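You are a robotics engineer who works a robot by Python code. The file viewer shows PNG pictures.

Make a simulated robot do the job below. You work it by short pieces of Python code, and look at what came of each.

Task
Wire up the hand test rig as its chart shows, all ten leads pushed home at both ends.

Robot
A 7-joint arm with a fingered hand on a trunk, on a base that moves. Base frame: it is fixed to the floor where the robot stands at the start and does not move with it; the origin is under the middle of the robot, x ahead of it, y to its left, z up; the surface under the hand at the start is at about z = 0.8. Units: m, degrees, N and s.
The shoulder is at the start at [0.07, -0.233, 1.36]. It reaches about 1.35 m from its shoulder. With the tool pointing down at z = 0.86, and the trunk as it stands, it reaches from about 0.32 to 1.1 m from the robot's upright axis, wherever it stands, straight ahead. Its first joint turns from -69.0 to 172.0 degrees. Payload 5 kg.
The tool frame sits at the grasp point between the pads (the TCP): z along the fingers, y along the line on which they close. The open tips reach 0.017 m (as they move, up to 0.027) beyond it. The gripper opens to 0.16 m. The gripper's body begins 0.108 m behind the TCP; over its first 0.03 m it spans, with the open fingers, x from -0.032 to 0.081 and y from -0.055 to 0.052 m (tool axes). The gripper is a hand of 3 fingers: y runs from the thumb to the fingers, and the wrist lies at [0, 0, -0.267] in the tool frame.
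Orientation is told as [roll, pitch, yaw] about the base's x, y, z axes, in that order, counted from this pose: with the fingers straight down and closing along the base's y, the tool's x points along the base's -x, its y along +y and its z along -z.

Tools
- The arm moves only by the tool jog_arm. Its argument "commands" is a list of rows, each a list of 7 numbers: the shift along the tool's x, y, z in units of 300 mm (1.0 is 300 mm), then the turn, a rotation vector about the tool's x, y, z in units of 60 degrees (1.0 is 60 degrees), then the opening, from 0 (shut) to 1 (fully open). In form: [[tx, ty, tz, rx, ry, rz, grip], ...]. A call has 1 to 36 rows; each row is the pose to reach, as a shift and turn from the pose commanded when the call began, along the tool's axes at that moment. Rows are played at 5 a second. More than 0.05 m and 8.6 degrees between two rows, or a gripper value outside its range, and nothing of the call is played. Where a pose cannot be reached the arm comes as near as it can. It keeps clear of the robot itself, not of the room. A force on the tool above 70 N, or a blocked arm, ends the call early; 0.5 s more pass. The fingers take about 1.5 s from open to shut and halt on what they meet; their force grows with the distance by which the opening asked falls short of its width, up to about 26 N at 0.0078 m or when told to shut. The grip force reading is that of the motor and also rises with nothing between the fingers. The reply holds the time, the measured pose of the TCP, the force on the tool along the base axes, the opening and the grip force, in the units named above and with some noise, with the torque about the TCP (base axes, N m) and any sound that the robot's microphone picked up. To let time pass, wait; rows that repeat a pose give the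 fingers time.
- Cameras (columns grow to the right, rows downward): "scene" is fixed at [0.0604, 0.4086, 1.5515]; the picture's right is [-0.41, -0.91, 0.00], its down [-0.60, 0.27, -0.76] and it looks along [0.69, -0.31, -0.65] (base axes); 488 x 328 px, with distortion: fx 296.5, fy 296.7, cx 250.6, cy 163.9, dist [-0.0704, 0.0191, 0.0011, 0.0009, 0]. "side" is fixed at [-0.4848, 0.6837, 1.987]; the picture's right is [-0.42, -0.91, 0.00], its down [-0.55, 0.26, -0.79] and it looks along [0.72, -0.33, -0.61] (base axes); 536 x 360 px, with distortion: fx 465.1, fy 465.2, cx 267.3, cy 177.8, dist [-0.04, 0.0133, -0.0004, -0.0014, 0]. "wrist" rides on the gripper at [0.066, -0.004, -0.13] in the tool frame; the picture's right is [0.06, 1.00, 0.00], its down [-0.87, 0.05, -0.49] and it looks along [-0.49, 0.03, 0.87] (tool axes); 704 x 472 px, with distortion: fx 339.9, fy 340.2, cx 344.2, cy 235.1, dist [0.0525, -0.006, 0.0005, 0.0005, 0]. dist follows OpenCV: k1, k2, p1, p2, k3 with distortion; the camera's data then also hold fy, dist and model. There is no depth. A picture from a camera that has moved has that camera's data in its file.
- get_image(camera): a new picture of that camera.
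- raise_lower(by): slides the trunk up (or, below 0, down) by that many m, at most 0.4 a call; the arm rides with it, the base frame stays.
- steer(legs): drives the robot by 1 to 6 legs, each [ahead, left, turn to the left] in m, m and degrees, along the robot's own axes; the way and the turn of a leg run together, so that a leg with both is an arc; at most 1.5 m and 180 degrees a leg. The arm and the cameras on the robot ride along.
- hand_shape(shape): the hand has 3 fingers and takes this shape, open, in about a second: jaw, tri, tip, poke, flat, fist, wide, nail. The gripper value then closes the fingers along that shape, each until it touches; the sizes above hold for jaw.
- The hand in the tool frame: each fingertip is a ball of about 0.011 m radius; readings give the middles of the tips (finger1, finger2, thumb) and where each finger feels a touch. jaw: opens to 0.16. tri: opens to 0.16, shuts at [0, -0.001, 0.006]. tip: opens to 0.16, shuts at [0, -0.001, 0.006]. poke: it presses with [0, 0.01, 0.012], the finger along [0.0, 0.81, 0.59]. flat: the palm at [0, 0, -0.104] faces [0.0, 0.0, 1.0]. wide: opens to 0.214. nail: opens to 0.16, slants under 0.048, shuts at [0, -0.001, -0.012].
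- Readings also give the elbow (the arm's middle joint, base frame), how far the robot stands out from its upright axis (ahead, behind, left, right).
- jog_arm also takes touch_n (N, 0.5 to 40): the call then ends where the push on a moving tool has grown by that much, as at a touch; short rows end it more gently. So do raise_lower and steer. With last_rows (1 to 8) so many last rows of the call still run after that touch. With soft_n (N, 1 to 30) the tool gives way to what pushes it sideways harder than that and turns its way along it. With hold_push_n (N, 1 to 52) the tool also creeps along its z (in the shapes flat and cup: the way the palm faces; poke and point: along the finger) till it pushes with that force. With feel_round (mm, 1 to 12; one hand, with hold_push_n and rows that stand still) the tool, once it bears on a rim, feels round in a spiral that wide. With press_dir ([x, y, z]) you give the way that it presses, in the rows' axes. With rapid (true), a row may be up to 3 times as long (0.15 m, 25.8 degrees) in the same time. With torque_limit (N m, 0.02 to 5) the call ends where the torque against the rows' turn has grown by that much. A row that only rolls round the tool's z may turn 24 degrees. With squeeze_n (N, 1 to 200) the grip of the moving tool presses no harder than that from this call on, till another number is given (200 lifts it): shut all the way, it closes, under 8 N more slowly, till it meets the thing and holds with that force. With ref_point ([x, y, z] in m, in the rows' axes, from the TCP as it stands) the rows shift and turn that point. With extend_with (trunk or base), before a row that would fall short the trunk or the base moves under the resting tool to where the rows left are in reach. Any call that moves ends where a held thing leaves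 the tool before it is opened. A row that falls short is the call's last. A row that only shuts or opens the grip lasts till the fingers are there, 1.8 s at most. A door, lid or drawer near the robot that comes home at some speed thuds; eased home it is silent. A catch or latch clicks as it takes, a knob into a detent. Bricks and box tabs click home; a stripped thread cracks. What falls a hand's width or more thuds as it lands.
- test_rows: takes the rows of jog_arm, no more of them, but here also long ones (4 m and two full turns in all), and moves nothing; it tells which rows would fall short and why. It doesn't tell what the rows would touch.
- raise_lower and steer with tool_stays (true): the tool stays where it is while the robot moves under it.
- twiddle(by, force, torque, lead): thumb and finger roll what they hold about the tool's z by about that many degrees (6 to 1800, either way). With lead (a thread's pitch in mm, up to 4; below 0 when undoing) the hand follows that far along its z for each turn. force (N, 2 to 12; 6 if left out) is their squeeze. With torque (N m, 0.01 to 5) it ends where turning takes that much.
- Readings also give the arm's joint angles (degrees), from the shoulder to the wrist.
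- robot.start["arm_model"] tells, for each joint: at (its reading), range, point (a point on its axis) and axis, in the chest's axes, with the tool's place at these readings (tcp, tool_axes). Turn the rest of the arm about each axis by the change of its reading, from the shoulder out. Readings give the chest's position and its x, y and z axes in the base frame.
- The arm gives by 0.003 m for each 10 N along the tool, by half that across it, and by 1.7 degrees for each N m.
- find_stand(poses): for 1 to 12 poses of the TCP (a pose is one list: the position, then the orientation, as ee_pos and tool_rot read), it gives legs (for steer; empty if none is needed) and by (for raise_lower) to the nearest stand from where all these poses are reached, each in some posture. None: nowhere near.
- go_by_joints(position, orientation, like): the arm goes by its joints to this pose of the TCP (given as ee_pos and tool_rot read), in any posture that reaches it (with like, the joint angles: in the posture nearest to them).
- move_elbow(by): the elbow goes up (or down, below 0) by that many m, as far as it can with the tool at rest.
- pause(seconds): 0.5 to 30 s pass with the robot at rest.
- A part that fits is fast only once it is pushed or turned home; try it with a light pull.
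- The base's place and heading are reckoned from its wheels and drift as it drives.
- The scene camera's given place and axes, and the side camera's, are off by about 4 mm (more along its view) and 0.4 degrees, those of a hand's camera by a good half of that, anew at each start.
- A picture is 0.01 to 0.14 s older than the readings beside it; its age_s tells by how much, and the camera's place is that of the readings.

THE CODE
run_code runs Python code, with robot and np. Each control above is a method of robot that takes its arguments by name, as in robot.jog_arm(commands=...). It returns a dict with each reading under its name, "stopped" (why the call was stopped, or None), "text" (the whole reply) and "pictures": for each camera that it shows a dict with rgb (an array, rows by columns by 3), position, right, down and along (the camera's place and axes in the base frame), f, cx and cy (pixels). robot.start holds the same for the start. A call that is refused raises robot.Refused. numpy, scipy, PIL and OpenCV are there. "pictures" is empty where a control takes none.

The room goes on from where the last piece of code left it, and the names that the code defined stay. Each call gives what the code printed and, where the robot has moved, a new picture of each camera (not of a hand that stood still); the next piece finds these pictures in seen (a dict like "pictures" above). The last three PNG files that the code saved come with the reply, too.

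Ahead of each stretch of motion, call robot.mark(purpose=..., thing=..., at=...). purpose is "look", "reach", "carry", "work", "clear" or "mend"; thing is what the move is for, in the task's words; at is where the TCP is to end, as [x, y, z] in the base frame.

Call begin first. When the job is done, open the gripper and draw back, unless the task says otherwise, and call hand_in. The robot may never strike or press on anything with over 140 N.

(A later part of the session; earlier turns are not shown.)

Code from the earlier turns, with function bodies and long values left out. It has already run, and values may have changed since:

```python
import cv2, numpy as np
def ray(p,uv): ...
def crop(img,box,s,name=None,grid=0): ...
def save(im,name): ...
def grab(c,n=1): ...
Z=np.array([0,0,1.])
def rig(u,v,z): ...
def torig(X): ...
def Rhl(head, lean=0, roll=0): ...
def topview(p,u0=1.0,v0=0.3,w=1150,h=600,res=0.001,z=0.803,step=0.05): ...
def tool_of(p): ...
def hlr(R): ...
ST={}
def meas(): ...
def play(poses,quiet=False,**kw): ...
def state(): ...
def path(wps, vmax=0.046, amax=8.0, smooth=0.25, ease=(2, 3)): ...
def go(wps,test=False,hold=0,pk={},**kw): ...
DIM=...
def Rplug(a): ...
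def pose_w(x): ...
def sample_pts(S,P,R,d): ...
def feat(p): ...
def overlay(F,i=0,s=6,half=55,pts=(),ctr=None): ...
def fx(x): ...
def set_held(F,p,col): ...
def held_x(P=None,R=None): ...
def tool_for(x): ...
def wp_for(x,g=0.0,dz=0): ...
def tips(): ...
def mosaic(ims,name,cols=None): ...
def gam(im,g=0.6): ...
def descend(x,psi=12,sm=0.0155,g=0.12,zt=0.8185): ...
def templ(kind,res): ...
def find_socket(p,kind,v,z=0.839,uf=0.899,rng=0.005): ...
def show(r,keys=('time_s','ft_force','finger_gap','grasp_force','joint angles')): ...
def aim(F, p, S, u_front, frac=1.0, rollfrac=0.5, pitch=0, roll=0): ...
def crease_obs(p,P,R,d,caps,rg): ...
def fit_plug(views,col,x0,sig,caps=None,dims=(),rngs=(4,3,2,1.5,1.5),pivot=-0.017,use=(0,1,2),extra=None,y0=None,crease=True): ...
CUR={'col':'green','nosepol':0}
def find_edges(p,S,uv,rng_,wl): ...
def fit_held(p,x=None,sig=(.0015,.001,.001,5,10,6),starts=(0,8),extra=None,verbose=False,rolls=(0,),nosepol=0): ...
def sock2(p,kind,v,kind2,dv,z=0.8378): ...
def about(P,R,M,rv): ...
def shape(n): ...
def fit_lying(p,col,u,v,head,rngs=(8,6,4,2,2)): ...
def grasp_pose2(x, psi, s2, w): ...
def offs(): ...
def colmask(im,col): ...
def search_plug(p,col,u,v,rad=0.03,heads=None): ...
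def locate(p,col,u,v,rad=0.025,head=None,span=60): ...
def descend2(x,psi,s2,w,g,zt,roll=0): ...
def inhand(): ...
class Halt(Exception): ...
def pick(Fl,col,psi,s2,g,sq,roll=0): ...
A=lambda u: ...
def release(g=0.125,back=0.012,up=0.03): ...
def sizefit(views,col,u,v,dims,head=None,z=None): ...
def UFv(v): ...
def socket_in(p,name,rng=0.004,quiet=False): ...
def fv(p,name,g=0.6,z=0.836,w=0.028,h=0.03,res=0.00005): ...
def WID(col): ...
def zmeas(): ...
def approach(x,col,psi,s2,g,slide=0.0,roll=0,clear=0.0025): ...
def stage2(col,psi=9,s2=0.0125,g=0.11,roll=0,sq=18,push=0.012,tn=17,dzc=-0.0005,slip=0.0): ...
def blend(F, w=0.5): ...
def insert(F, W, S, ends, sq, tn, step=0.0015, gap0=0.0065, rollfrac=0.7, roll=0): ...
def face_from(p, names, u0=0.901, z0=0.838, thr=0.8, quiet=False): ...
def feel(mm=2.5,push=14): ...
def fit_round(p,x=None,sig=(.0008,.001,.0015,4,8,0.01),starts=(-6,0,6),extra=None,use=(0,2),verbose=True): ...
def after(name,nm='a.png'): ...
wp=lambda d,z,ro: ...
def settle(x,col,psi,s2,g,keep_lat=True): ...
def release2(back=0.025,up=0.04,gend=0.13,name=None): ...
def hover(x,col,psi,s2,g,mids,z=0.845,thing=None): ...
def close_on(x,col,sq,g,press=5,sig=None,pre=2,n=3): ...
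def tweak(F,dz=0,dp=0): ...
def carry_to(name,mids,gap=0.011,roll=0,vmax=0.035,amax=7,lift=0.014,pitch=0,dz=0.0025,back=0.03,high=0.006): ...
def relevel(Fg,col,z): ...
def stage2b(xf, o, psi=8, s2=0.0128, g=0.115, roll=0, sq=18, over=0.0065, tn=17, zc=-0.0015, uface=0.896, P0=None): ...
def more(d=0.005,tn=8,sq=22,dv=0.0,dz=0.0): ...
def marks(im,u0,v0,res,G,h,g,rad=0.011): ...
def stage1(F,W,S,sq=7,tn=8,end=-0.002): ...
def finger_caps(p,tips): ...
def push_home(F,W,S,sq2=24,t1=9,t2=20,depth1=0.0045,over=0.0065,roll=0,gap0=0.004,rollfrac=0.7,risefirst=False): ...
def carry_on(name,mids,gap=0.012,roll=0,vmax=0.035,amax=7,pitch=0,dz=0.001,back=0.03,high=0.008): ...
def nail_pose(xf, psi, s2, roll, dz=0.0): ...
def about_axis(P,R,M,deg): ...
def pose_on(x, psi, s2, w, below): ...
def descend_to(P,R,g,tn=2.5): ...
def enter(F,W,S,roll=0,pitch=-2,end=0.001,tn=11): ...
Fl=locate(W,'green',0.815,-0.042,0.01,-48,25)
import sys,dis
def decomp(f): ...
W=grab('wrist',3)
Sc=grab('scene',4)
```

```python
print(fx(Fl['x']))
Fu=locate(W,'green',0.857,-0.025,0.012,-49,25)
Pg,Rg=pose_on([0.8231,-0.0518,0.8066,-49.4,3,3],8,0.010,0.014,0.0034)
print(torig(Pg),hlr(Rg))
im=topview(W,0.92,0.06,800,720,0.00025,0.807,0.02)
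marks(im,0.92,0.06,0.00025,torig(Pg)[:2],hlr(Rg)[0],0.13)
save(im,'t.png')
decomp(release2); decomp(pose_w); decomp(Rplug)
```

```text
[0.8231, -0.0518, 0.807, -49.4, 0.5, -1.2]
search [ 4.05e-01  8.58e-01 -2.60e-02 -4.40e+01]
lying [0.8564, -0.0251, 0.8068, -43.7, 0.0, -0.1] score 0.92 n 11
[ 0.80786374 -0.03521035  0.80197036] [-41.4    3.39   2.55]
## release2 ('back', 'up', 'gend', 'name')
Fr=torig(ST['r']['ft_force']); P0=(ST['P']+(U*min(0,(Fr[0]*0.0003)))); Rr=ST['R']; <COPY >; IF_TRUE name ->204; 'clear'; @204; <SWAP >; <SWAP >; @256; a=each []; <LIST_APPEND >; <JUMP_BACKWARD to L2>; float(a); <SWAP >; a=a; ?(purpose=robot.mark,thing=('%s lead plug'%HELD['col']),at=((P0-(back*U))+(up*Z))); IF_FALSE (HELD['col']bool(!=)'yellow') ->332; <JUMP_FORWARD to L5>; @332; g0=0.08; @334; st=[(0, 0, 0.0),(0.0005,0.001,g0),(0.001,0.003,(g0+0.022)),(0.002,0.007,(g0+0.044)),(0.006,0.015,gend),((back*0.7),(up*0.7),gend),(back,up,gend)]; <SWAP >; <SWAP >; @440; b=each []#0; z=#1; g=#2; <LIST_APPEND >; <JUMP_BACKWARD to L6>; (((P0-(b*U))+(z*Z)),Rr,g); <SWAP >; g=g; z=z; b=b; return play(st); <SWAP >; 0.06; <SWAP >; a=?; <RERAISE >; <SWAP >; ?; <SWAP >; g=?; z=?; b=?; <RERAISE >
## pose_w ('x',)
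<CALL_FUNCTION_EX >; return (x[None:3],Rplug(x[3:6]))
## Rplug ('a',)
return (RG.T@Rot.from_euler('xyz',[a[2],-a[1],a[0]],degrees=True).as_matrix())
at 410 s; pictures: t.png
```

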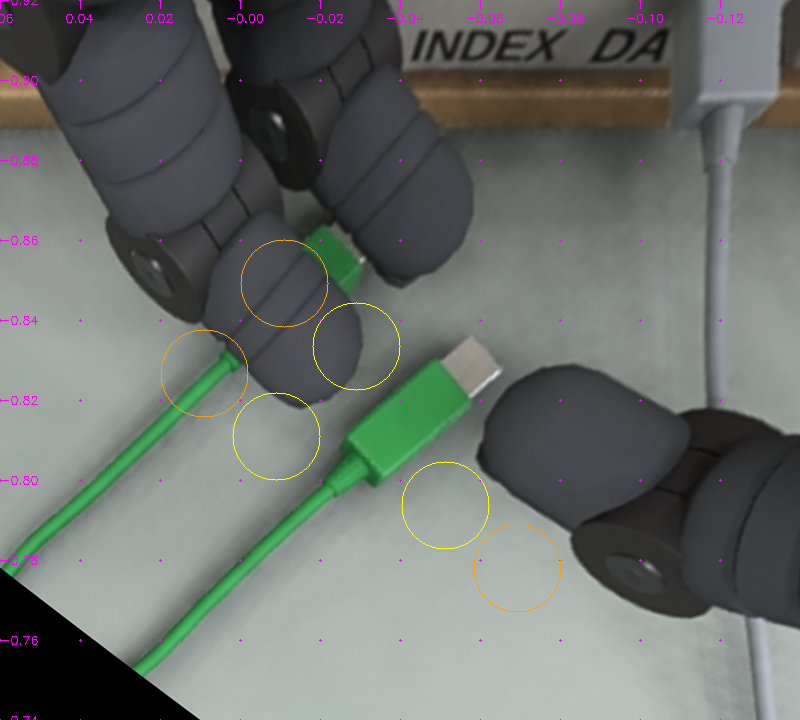

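```python
Pg,Rg=pose_on([0.8231,-0.0518,0.8076,-49.4,2,3],8,0.010,0.014,0.0034)
Pg=Pg-0.002*Rg[:,1]
print(torig(Pg),hlr(Rg))
robot.mark(purpose='reach',thing='green lead plug',at=[float(a) for a in Pg])
r=descend_to(Pg,Rg,0.13)
print(zmeas())
if not r['stopped']:
    r=play([(ST['P'],ST['R'],0.0)]*3,squeeze_n=18)
    W=grab('wrist',3)
    CUR['col']='green'
    Fg=fit_plug([W],'green',Fl['x'],[0.003,0.003,0.001,5,3,4],caps=[finger_caps(W,tips())],rngs=(6,4,3,2,2))
    Fg['W']=W; set_held(Fg,W,'green'); print(fx(Fg['x']),Fg['score'],inhand())
    save(overlay(Fg),'o.png')
```

```text
[ 0.80649507 -0.03665267  0.80327006] [-41.4    2.4    2.69]
cam [ 0.8078 -0.0378  0.8047] ee [ 0.8089 -0.0367  0.8039] cmd [ 0.8078 -0.0378  0.8047] hlr [-41.2, 2.2, 2.6] | stopped in row 2: the force on the tool changed by as much as was aske
   t=412.9 F(rig)=[ 0.1 -1.   1.1] gap=0.0208 grip=0.0 
0.8043019891957557
at 413 s; pictures: scene, wrist, side
```

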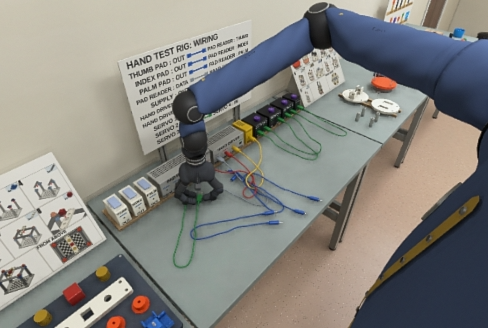

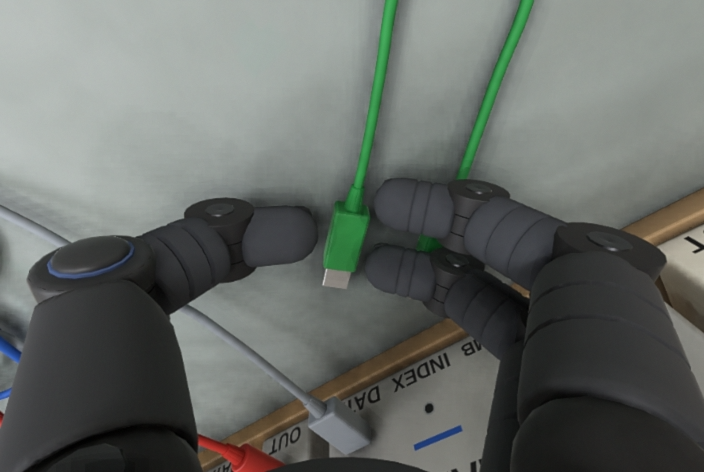

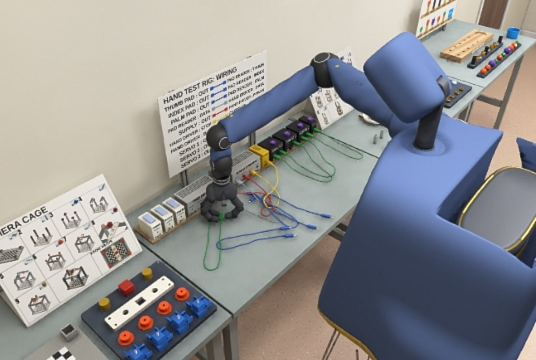

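```python
r=play([(ST['P'],ST['R'],0.0)]*3,squeeze_n=18)
W=grab('wrist',3)
CUR['col']='green'
Fg=fit_plug([W],'green',Fl['x'],[0.003,0.003,0.001,5,3,4],caps=[finger_caps(W,tips())],rngs=(6,4,3,2,2))
Fg['W']=W; set_held(Fg,W,'green'); print(fx(Fg['x']),Fg['score'],inhand(),tips())
save(overlay(Fg),'o.png')
```

```text
cam [ 0.8077 -0.0378  0.805 ] ee [ 0.8088 -0.0368  0.8042] cmd [ 0.8078 -0.0378  0.8047] hlr [-41.2, 2.2, 2.6] | 
   t=414.2 F(rig)=[ 0.5 -0.3  0.9] gap=0.0058 grip=13.1 > mean force: [0.1, 0.05, 0.71] > touch: [[0.0128, 0.0047, -0.0022], [-0.0117, 0.006, -0.0057], [-0.0053, -0.0085, -0.0042]]
[0.8222, -0.0541, 0.8069, -47.4, -0.4, -0.0] 0.8965095417722105 [[-38.2, 10.3, 10.2], [-9.6, 15.3, 11.2], [-20.1, -15.8, 10.1]] [[0.0146, 0.0123, -0.0124], [-0.0144, 0.0141, -0.012], [-0.0005, -0.0157, -0.0129]]
at 414 s; pictures: scene, wrist, side, o.png
```

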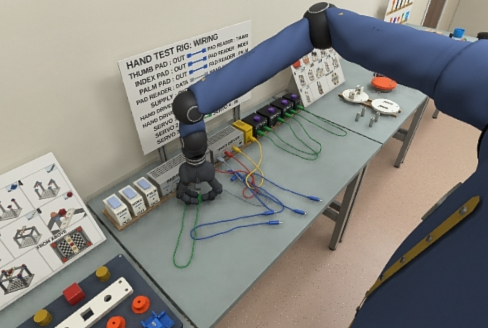

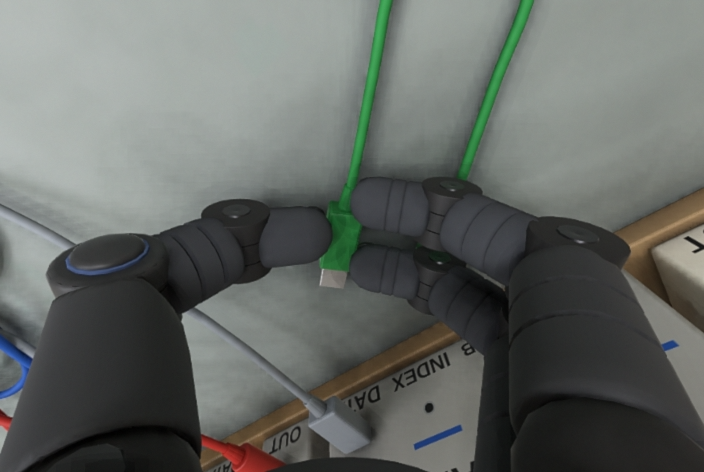

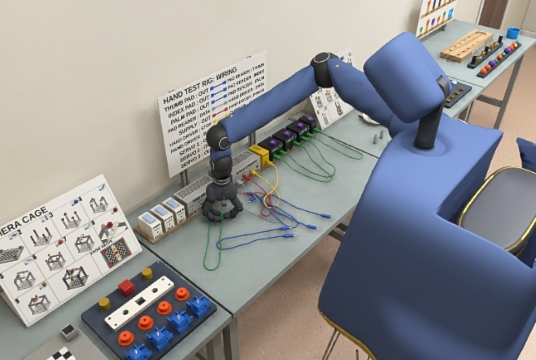

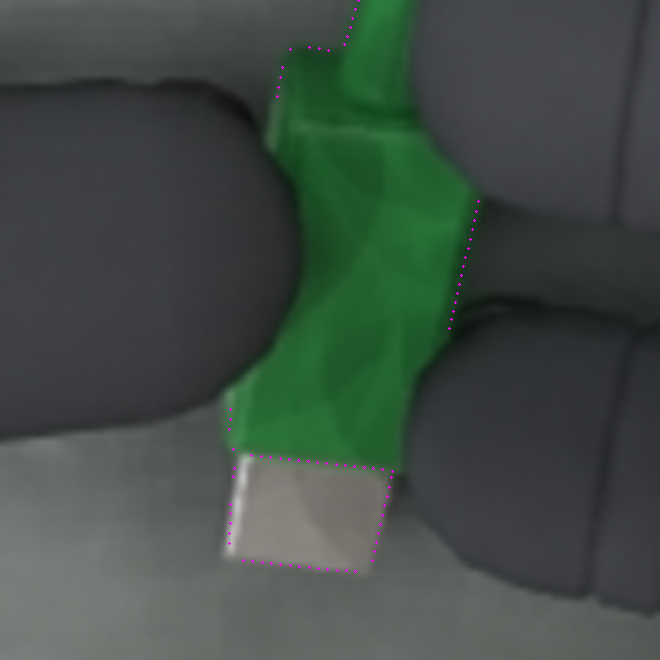

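```python
r=carry_to('bus',[[0.795,-0.06,0.868,-32,2,2.6,0],[0.795,-0.20,0.878,-10,2,2.6,0]],gap=0.012,dz=0.001,high=0.018,back=0.035)
W=grab('wrist',4)
F=fit_held(W,starts=(-4,0,4),verbose=True)
S,c=socket_in(W,'bus')
print(tips())
mosaic([overlay(F),fv(W,'bus',w=0.04,h=0.033,z=0.84)],'o.png',2)
```

```text
cam [ 0.8499 -0.3333  0.8403] ee [ 0.8521 -0.3332  0.8401] cmd [ 0.8511 -0.3327  0.841 ] hlr [5.8, 2.7, 2.4] | 
   t=418.3 F(rig)=[ 0.2  0.4 -1.1] gap=0.0037 grip=17.9 > touch: [[0.009, 0.0049, -0.0019], [-0.0111, 0.0069, -0.0027], [-0.0057, -0.007, -0.0033]]
    [0.8712, -0.3336, 0.8415, 1.4, -1.9, -3.5] 0.72 91
    [0.8712, -0.3336, 0.8415, 1.3, -1.9, -3.8] 0.71 91
    [0.8712, -0.3336, 0.8415, 1.3, -1.9, -3.7] 0.71 91
fit [0.8712, -0.3336, 0.8415, 1.4, -1.9, -3.5] score 0.72 n 91 W 14.1 11.9 tip [ 0.882  -0.3334  0.8411]
socket bus [ 0.8951 -0.3333  0.8419] in plane [ 0.8957 -0.3332  0.8412] match 0.98
[[0.0143, 0.011, -0.0103], [-0.0144, 0.0137, -0.011], [-0.0005, -0.0157, -0.0129]]
at 418 s; pictures: scene, wrist, side, o.png
```

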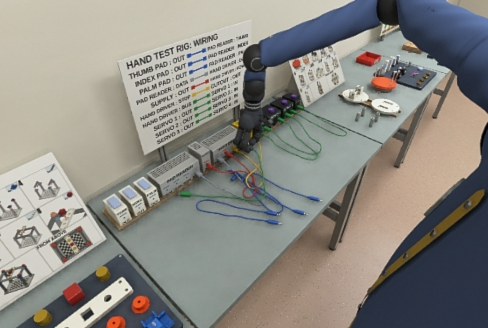

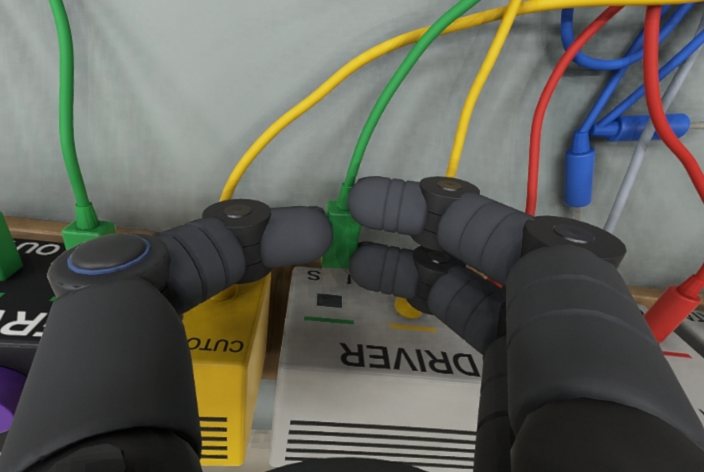

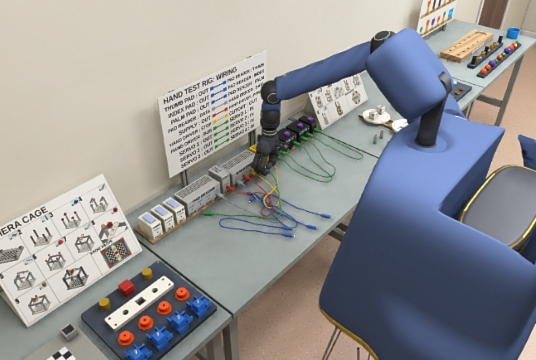

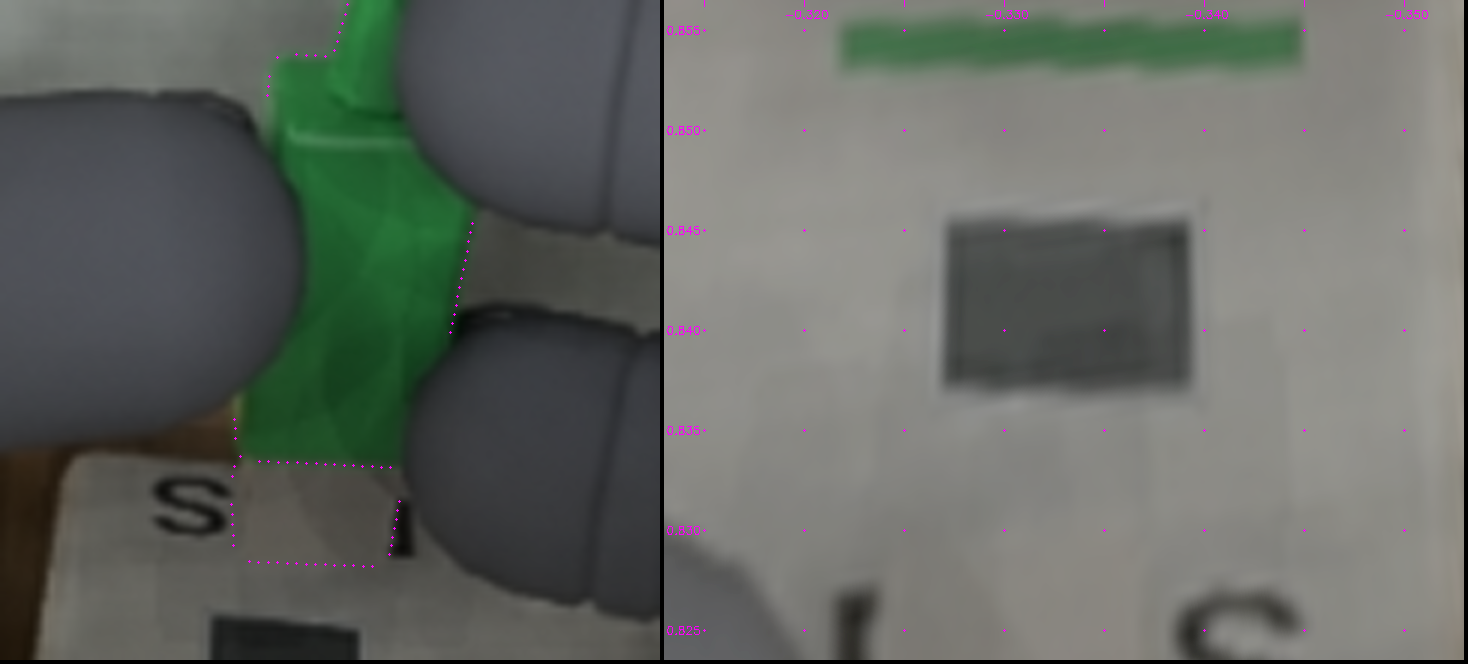

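```python
S=np.array([0.8954,-0.33325,0.8414])
F2,W2=enter(F,W,S,roll=-1.8,pitch=-2)
print(ST['snap'])
after('bus')
```

```text
tool [4.82 2.68 4.27]
cam [ 0.8736 -0.3318  0.842 ] ee [ 0.8748 -0.3312  0.8423] cmd [ 0.8764 -0.3318  0.8413] hlr [5.0, 2.9, 4.0] | 
   t=421.4 F(rig)=[-5.3 -2.1  2.1] gap=0.0003 grip=18.2 > touch: [-, [-0.0088, 0.0091, -0.0001], [-0.0067, -0.0053, -0.0022]]
fit [0.8951, -0.332, 0.8429, -1.0, -3.7, -3.2] score 0.84 n 9 W 15.8 11.0 tip [ 0.9059 -0.3322  0.8422]
body front 2.3 mm from the face [[0.015, 0.0022, -0.0167], [-0.0153, 0.015, -0.0088], [0.0003, -0.0131, -0.0126]]
False
at 421 s; pictures: scene, wrist, side, a.png
```

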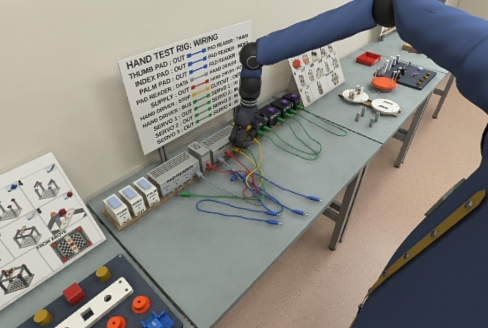

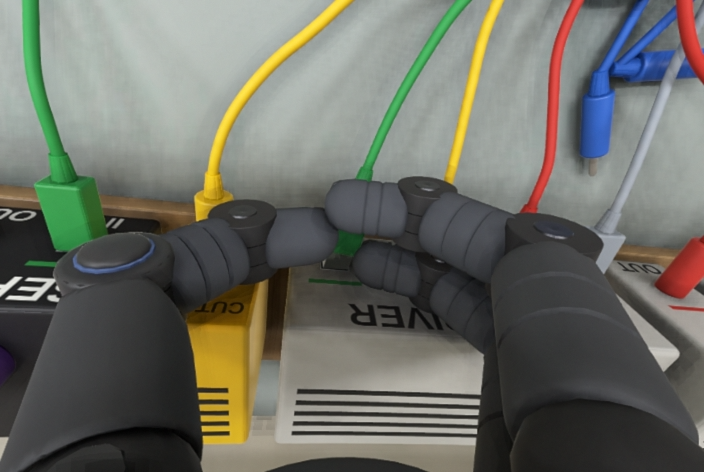

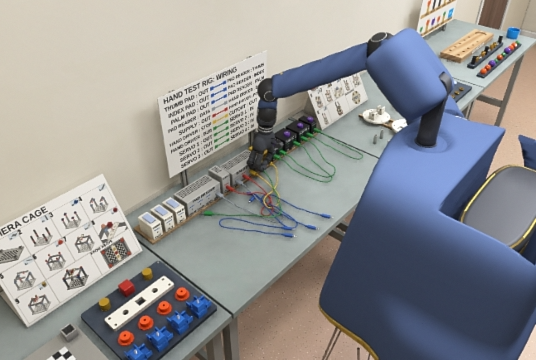

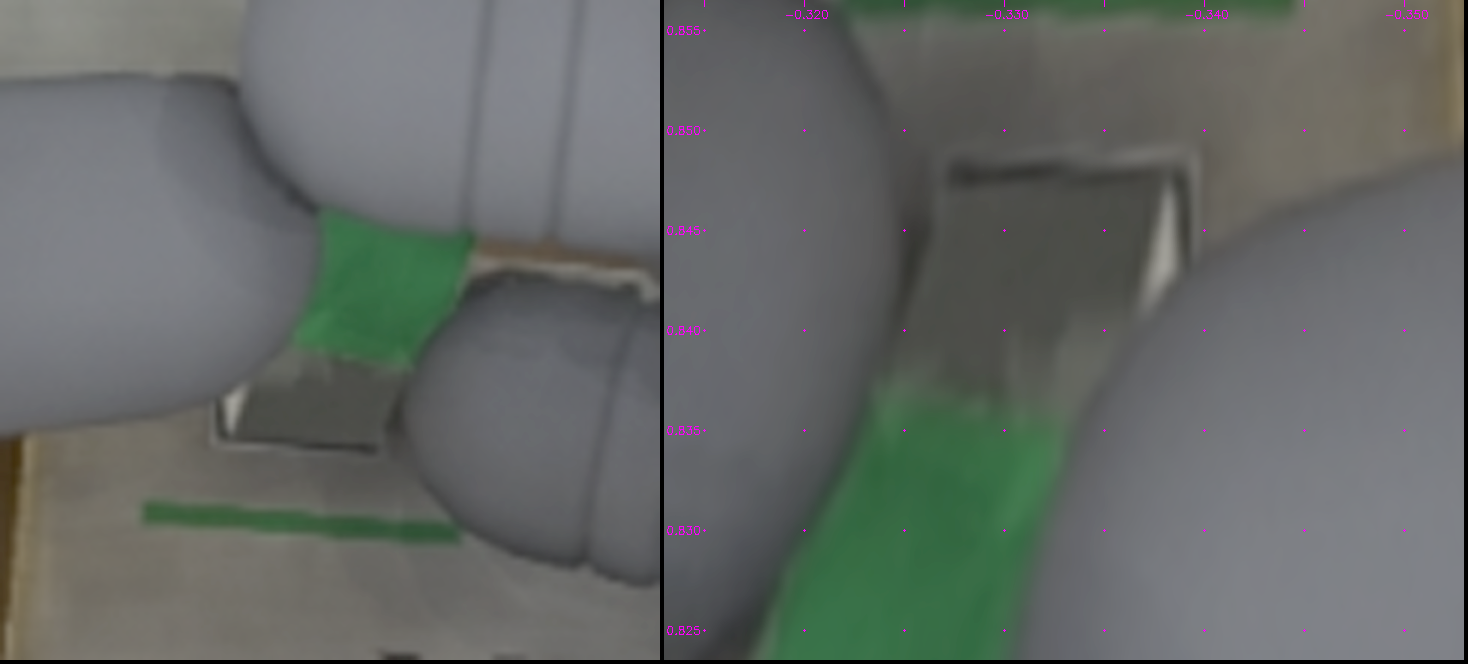

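```python
W=grab('wrist',5)
CUR['col']='green'
res=[]
for hd in (-5,-12):
  for pt in (0,10,20):
    for ro in (0,8):
        x0=[0.8875,-0.3315,0.8405,hd,pt,ro]
        Fq=fit_plug([W],'green',x0,[0.003,0.002,0.002,8,12,8],caps=[finger_caps(W,tips())],rngs=(6,4,3,2,2),extra=lambda X: torig(X)[:,0]<0.8955)
        res.append(Fq); print(fx(Fq['x']),round(Fq['score'],2),Fq['n'],np.round(torig(Fq['P']+Fq['R'][:,0]*0.0108),4))
Fb=max(res,key=lambda F:F['score']*F['n'])
save(overlay(Fb),'o.png')
save(gam(crop(W['rgb'],(280,140,420,290),7),0.6),'c.png')
Sc=grab('scene',4)
save(crop(Sc['rgb'],(160,110,330,240),6),'s.png')
```

```text
[0.8887, -0.331, 0.8409, -7.0, -0.1, 0.3] 0.82 36 [ 0.8994 -0.3324  0.8409]
[0.8886, -0.3309, 0.8409, -6.6, -0.9, 3.3] 0.82 35 [ 0.8993 -0.3321  0.8408]
[0.8901, -0.3309, 0.8395, -8.0, 4.2, -1.7] 0.82 35 [ 0.9007 -0.3323  0.8403]
[0.8898, -0.3307, 0.8398, -7.7, 4.2, 2.5] 0.79 34 [ 0.9005 -0.3321  0.8406]
[0.891, -0.3309, 0.8392, -9.9, 11.9, -3.7] 0.81 33 [ 0.9014 -0.3327  0.8414]
[0.8911, -0.3306, 0.839, -9.3, 11.1, 1.3] 0.74 34 [ 0.9015 -0.3323  0.841 ]
[0.8889, -0.331, 0.8407, -7.2, 0.7, 0.1] 0.82 36 [ 0.8996 -0.3324  0.8408]
[0.8888, -0.3308, 0.8406, -6.9, -0.0, 3.7] 0.8 35 [ 0.8996 -0.3321  0.8406]
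[0.8903, -0.3309, 0.8394, -8.3, 5.3, -2.0] 0.83 35 [ 0.9009 -0.3324  0.8403]
[0.8901, -0.3306, 0.8395, -8.0, 5.1, 2.6] 0.78 34 [ 0.9007 -0.3321  0.8405]
[0.8909, -0.3311, 0.8396, -10.8, 15.1, -3.7] 0.77 34 [ 0.9012 -0.333   0.8425]
[0.891, -0.3309, 0.8396, -10.7, 15.3, 1.0] 0.71 34 [ 0.9012 -0.3328  0.8425]
at 421 s; pictures: o.png, c.png, s.png
```

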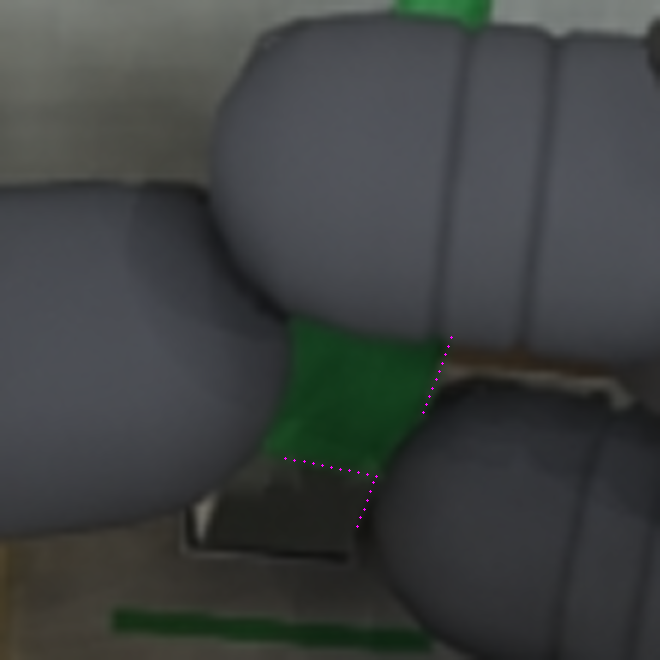

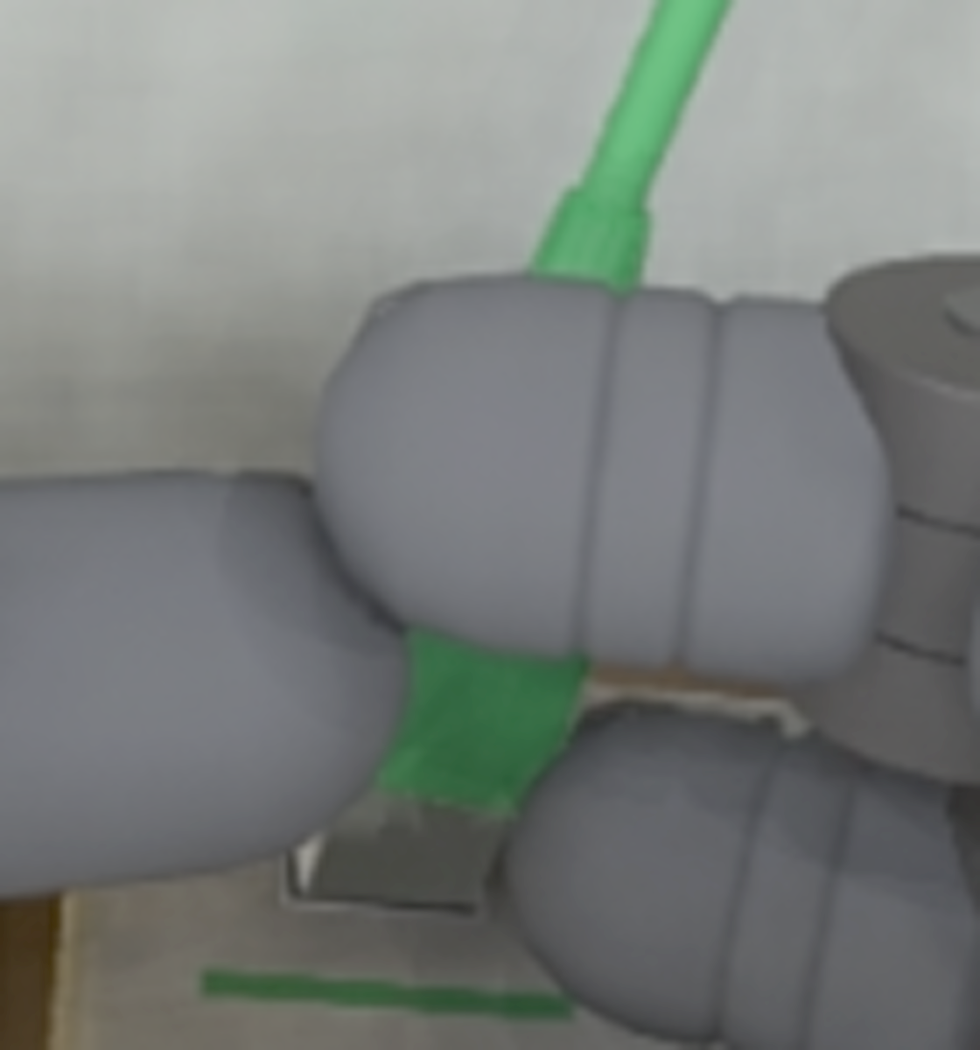

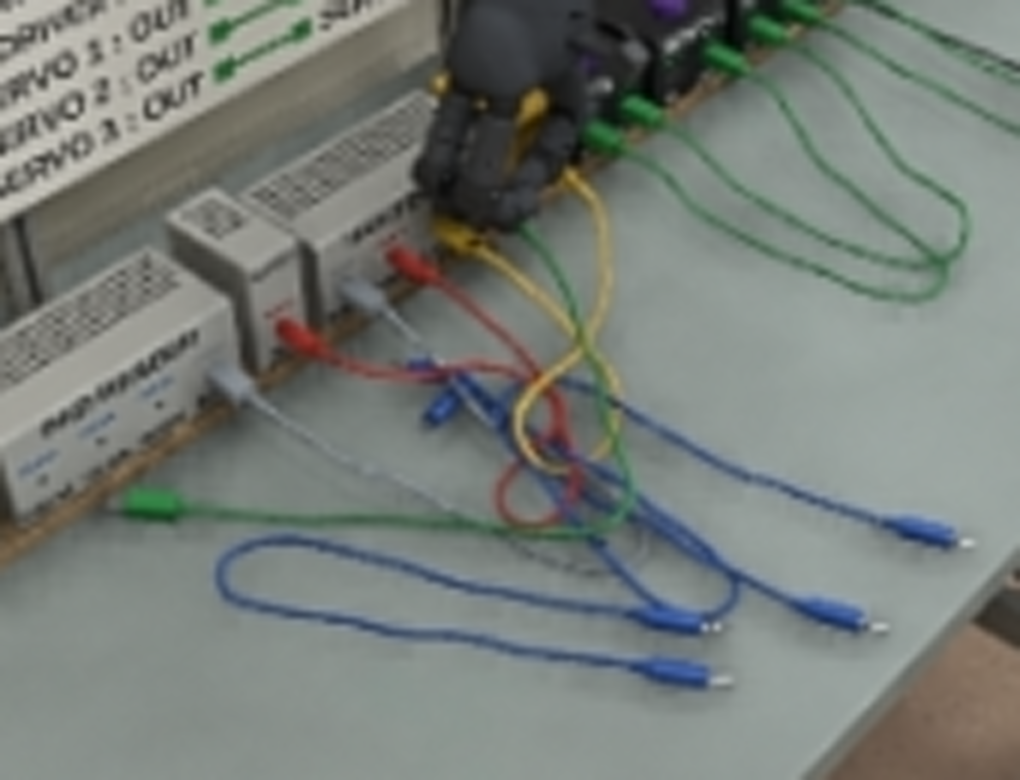

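```python
s=state()
robot.mark(purpose='mend',thing='green lead plug slid in the grip: set it down to regrip',at=[float(a) for a in rig(0.735,-0.375,0.81)])
r=go([[s[0]-0.02,s[1],s[2]+0.001,s[3],s[4],s[5],0],[0.80,-0.345,0.842,5,2,2,0],[0.745,-0.372,0.826,5,1,1,0],[0.735,-0.375,0.816,5,0,0,0]],pk=dict(vmax=0.016,ease=(3,2)))
W=grab('wrist',4)
save(gam(crop(W['rgb'],(280,150,420,300),6),0.7),'c.png')
print(tips())
```

```text
cam [ 0.7341 -0.374   0.8175] ee [ 0.7354 -0.3741  0.8163] cmd [ 0.735 -0.375  0.816] hlr [5.0, -0.1, -0.2] | 
   t=425.0 F(rig)=[ 0.  -0.4 -1.1] gap=0.0001 grip=18.5 > touch: [-, [-0.0082, 0.0078, -0.0005], [-0.0068, -0.0077, 0.0]]
[[0.015, 0.0022, -0.0167], [-0.0151, 0.014, -0.0098], [0.0001, -0.0141, -0.012]]
at 425 s; pictures: scene, wrist, side, c.png
```

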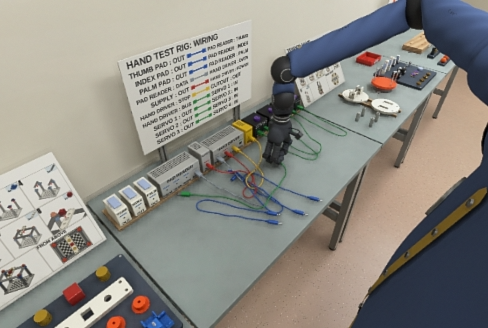

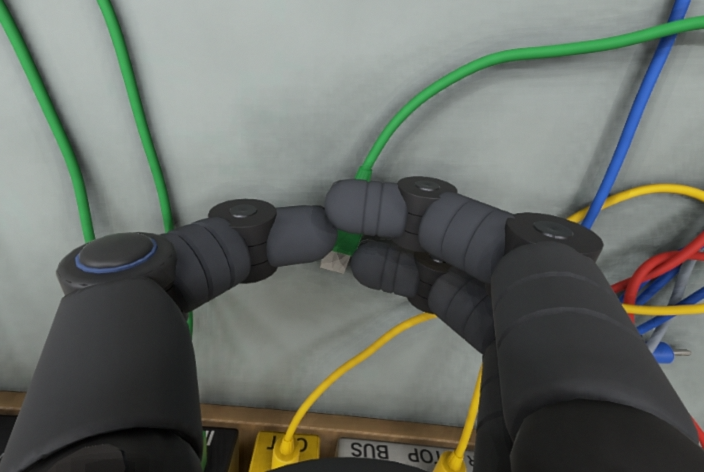

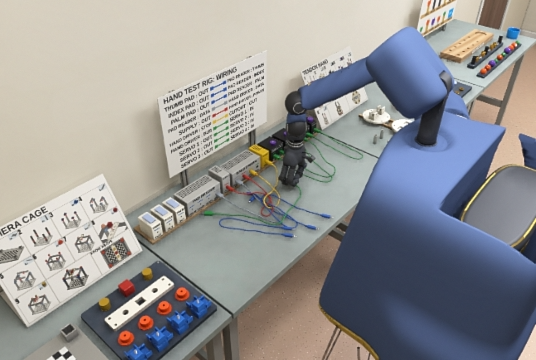

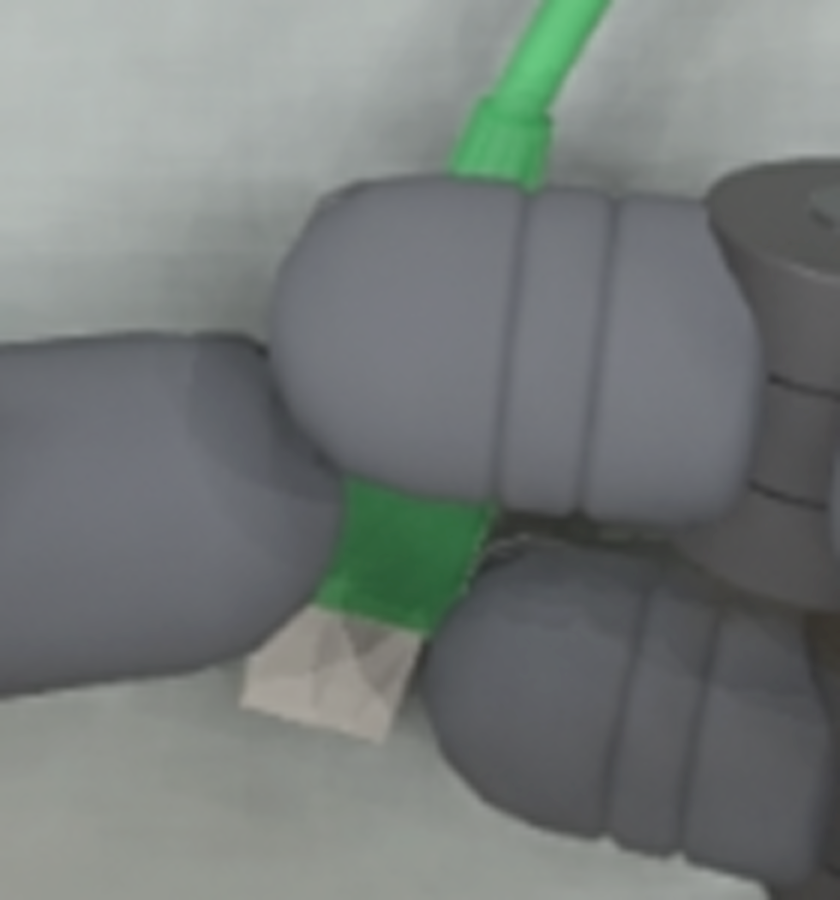

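```python
s=state()
r=go([[s[0],s[1],0.8045,5,0,0,0]],pk=dict(vmax=0.002,ease=(0,0)),touch_n=2.5)
r=play([(ST['P'],ST['R'],0.09),(ST['P'],ST['R'],0.135),(ST['P'],ST['R'],0.135)])
W=grab('wrist',4)
Fl=locate(W,'green',0.75,-0.376,0.012,-12,25)
save(overlay(Fl),'o.png')
```

```text
cam [ 0.7351 -0.375   0.8107] ee [ 0.7351 -0.3741  0.8112] cmd [ 0.7351 -0.375   0.8107] hlr [4.9, -0.0, -0.2] | stopped in row 5: the force on the tool changed by as much as was aske
   t=426.6 F(rig)=[ 1.  -0.1  0.1] gap=0.0001 grip=17.9 > touch: [[0.0123, 0.0084, -0.0073], [-0.0088, 0.0031, -0.0039], [-0.0065, -0.0094, 0.0023]]
cam [ 0.7353 -0.3756  0.8112] ee [ 0.7355 -0.3742  0.8109] cmd [ 0.7351 -0.375   0.8107] hlr [5.0, -0.1, -0.2] | 
   t=428.4 F(rig)=[-0.4 -0.1  0.4] gap=0.0196 grip=0.1 > mean force: [-0.07, 0.1, -0.15]
search [  1.044   0.759  -0.386 -37.   ]
lying [0.7556, -0.388, 0.8071, -47.6, 0.6, -0.5] score 0.92 n 131
at 428 s; pictures: scene, wrist, side, o.png
```

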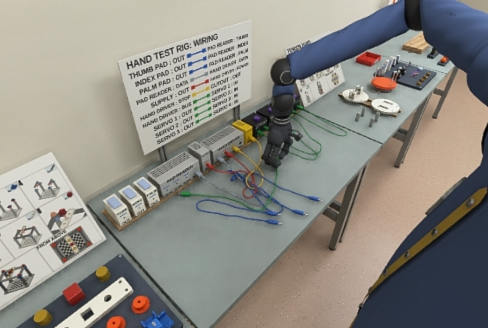

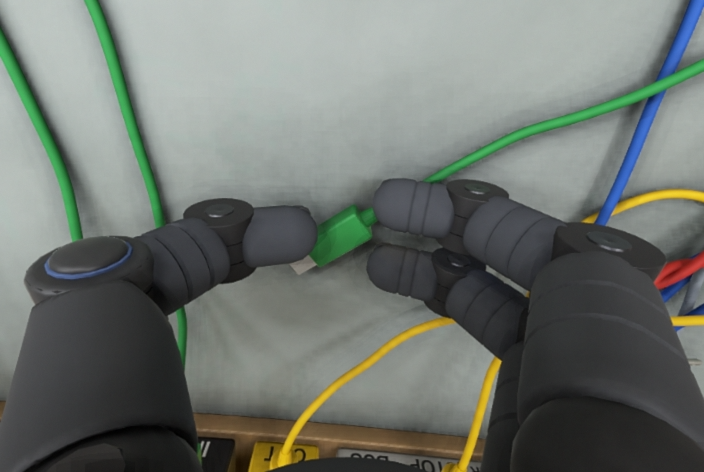

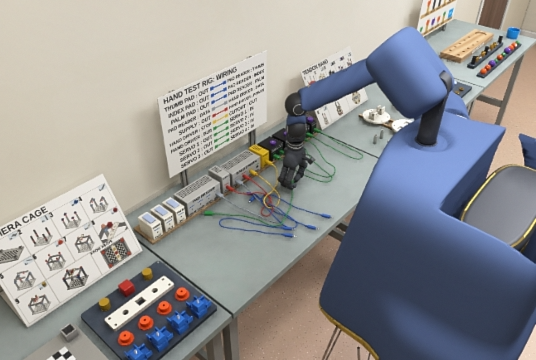

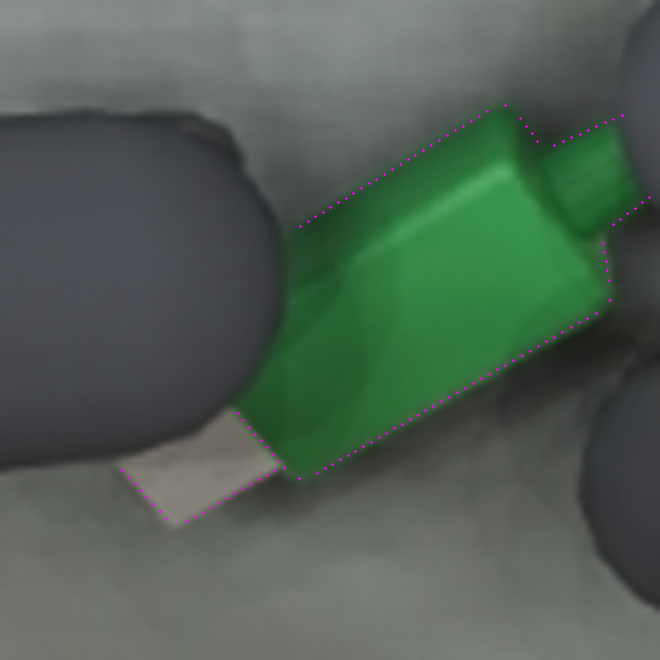

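```python
mosaic([gam(crop(W['rgb'],(430,160,530,300),6),0.5),gam(crop(W['rgb'],(170,160,270,300),6),0.5)],'c.png',2)
Pt,Rt=tool_of(W); C=Rt.T@(np.array(W['position'])-Pt); print(C,tips())
```

```text
[ 0.066 -0.004 -0.13 ] [[0.016, 0.0215, -0.0117], [-0.0146, 0.0215, -0.011], [-0.0001, -0.0226, -0.0132]]
at 428 s; pictures: c.png
```

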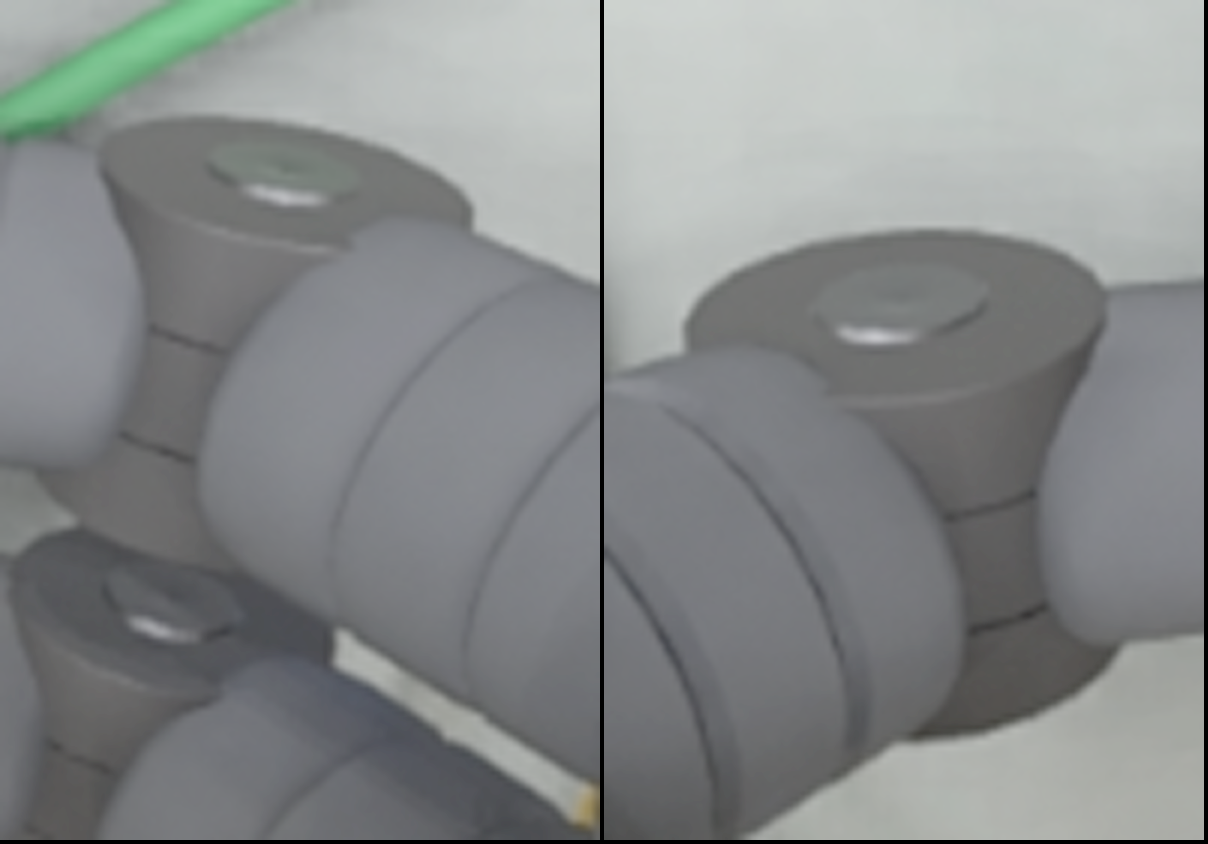

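```python
def tl(px,x):
    d=Rt.T@ray(W,np.array(px,float)); return C+d*(x-C[0])/d[0]
for hw in (0.011,0.012,0.013,0.014):
    a=tl((430+286/6-0.5,160+186/6-0.5),0.015+hw); b=tl((430+172/6-0.5,160+612/6-0.5),-0.015+hw); c=tl((170+(896-604)/6-0.5,160+316/6-0.5),hw)
    ra=np.linalg.norm(tl((430+100/6,160+160/6),0.015+hw)-tl((430+472/6,160+212/6),0.015+hw))/2
    rc=np.linalg.norm(tl((170+(686-604)/6,160+332/6),hw)-tl((170+(1106-604)/6,160+300/6),hw))/2
    print(hw,np.round(a*1e3,1),np.round(b*1e3,1),np.round(c*1e3,1),round(ra*1e3,1),round(rc*1e3,1))
```

```text
0.011 [ 26.   42.3 -24.9] [ -4.   43.8 -21.9] [ 11.  -44.9 -21.4] 9.6 11.5
0.012 [ 27.   41.1 -27.5] [ -3.   43.1 -23.5] [ 12.  -44.2 -23.4] 9.4 11.2
0.013 [ 28.   40.  -30.2] [ -2.   42.4 -25. ] [ 13.  -43.4 -25.3] 9.1 11.0
0.014 [ 29.   38.8 -32.8] [ -1.   41.8 -26.5] [ 14.  -42.7 -27.3] 8.9 10.8
at 428 s; pictures: none, as the robot has not moved
```

```python
xl=Fl['x'].copy()
Pg,Rg=pose_on([xl[0],xl[1],0.8076,xl[3],0,1.5],9,0.0095,0.014,0.0036)
print(torig(Pg),hlr(Rg))
robot.mark(purpose='mend',thing='regrip the green lead plug',at=[float(a) for a in Pg])
s=state(); q=torig(Pg)+offs(); a=hlr(Rg)
r=go([[s[0],s[1],0.8165,s[3]-4,0,0,0.135],[q[0],q[1],0.8175,a[0]+4,a[1],a[2],0.135],[q[0],q[1],0.8125,a[0],a[1],a[2],0.135]],pk=dict(vmax=0.005,amax=8,ease=(1,1),smooth=0.15),quiet=True)
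W=grab('wrist',3)
Fl=fit_lying(W,'green',xl[0],xl[1],xl[3])
xl=Fl['x'].copy()
Pg,Rg=pose_on([xl[0],xl[1],0.8076,xl[3],0,1.5],9,0.0095,0.014,0.0036)
q=torig(Pg)+offs(); a=hlr(Rg); print(q,a,state())
r=go([list(q)+list(a)+[0.135]],pk=dict(vmax=0.004,ease=(0,0)),touch_n=3)
if not r['stopped']:
    r=play([(ST['P'],ST['R'],0.0)]*4,squeeze_n=18)
    W=grab('wrist',4)
    CUR['col']='green'
    Fg=fit_plug([W],'green',Fl['x'],[0.003,0.003,0.001,5,3,4],caps=[finger_caps(W,tips())],rngs=(6,4,3,2,2))
    Fg['W']=W; set_held(Fg,W,'green'); print(fx(Fg['x']),Fg['score'],inhand(),tips())
    save(overlay(Fg),'o.png')
```

```text
[ 0.74010207 -0.37251109  0.80397288] [-38.6    0.23   1.48]
lying [0.7549, -0.3875, 0.8067, -47.4, -0.1, 0.1] score 0.88 n 173
[ 0.73983369 -0.37169109  0.80408579] [-38.37   0.23   1.48] [  0.74038612  -0.37232119   0.8125     -38.6          0.23
   1.48         0.135     ]
cam [ 0.7385 -0.3706  0.805 ] ee [ 0.7395 -0.3703  0.8053] cmd [ 0.7398 -0.3717  0.8041] hlr [-38.4, -0.0, 1.6] | 
   t=431.4 F(rig)=[ 0.8 -0.7  0.9] gap=0.0194 grip=0.1 
cam [ 0.7391 -0.371   0.8054] ee [ 0.74   -0.371   0.8053] cmd [ 0.7398 -0.3717  0.8041] hlr [-38.6, 0.0, 1.6] | 
   t=433.1 F(rig)=[-1.  -1.1  3.5] gap=0.0039 grip=18.0 > mean force: [-0.22, -0.19, 0.95] > touch: [-, [-0.0111, 0.0079, -0.0035], [-0.0064, -0.0062, -0.0039]]
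[0.7557, -0.3855, 0.8067, -46.2, -0.4, 0.7] 0.8642967057395968 [[-37.7, 1.7, 15.1], [-9.6, 15.1, 8.7], [-19.8, -16.1, 11.3]] [[0.015, 0.006, -0.0165], [-0.0146, 0.0155, -0.0098], [-0.0003, -0.014, -0.013]]
at 433 s; pictures: scene, wrist, side, o.png
```

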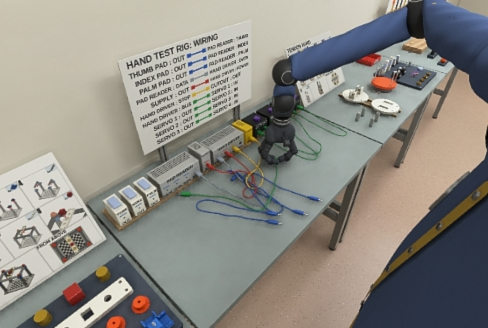

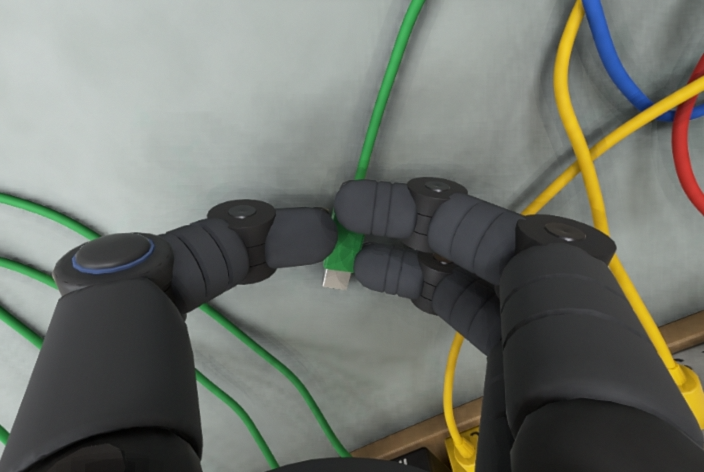

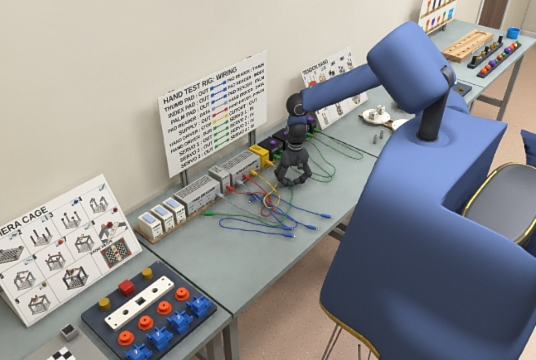

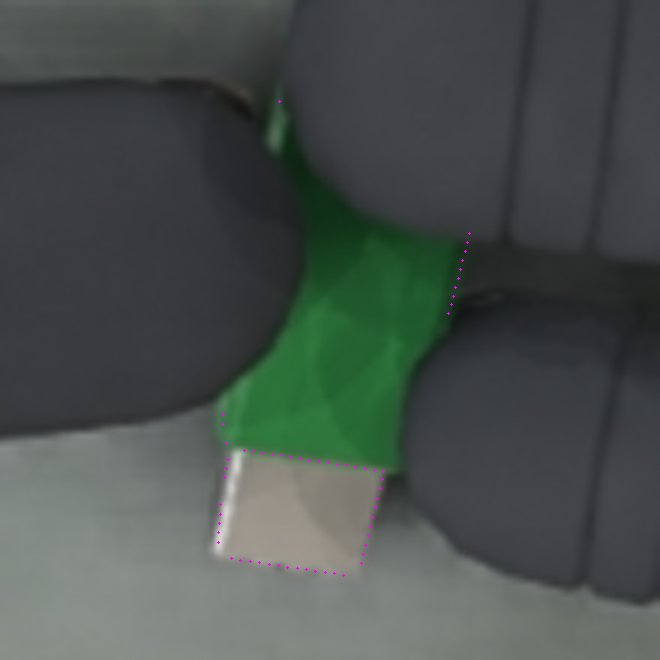

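```python
P0=ST['P'].copy(); Rr=ST['R'].copy()
P1=P0-0.0019*Z+0.0004*Rr[:,0]
r=play([(P0,Rr,0.11),(P0,Rr,0.11),(P1,Rr,0.11),(P1,Rr,0.11)]+[(P1,Rr,0.0)]*4,squeeze_n=18)
W=grab('wrist',4)
CUR['col']='green'
Fg=fit_plug([W],'green',Fg['x'],[0.003,0.003,0.001,5,3,4],caps=[finger_caps(W,tips())],rngs=(6,4,3,2,2))
Fg['W']=W; set_held(Fg,W,'green'); print(fx(Fg['x']),Fg['score'],inhand(),tips())
save(overlay(Fg),'o.png')
```

```text
cam [ 0.7379 -0.3711  0.8029] ee [ 0.7386 -0.3709  0.8014] cmd [ 0.7395 -0.3714  0.8022] hlr [-38.6, 0.0, 1.6] | 
   t=435.9 F(rig)=[-0.8  0.1  0.5] gap=0.0075 grip=17.6 > mean force: [0.15, 0.26, 0.19] > touch: [[0.0137, 0.005, -0.0039], [-0.0132, 0.0063, -0.0067], [-0.0048, -0.0068, -0.0053]]
[0.7545, -0.3873, 0.8068, -45.6, -0.6, 0.1] 0.8894165647020872 [[-40.4, 10.1, 8.7], [-10.2, 15.2, 8.4], [-21.2, -17.0, 8.9]] [[0.0157, 0.0129, -0.0127], [-0.0149, 0.0143, -0.0121], [0.0, -0.0163, -0.0135]]
at 436 s; pictures: scene, wrist, side, o.png
```

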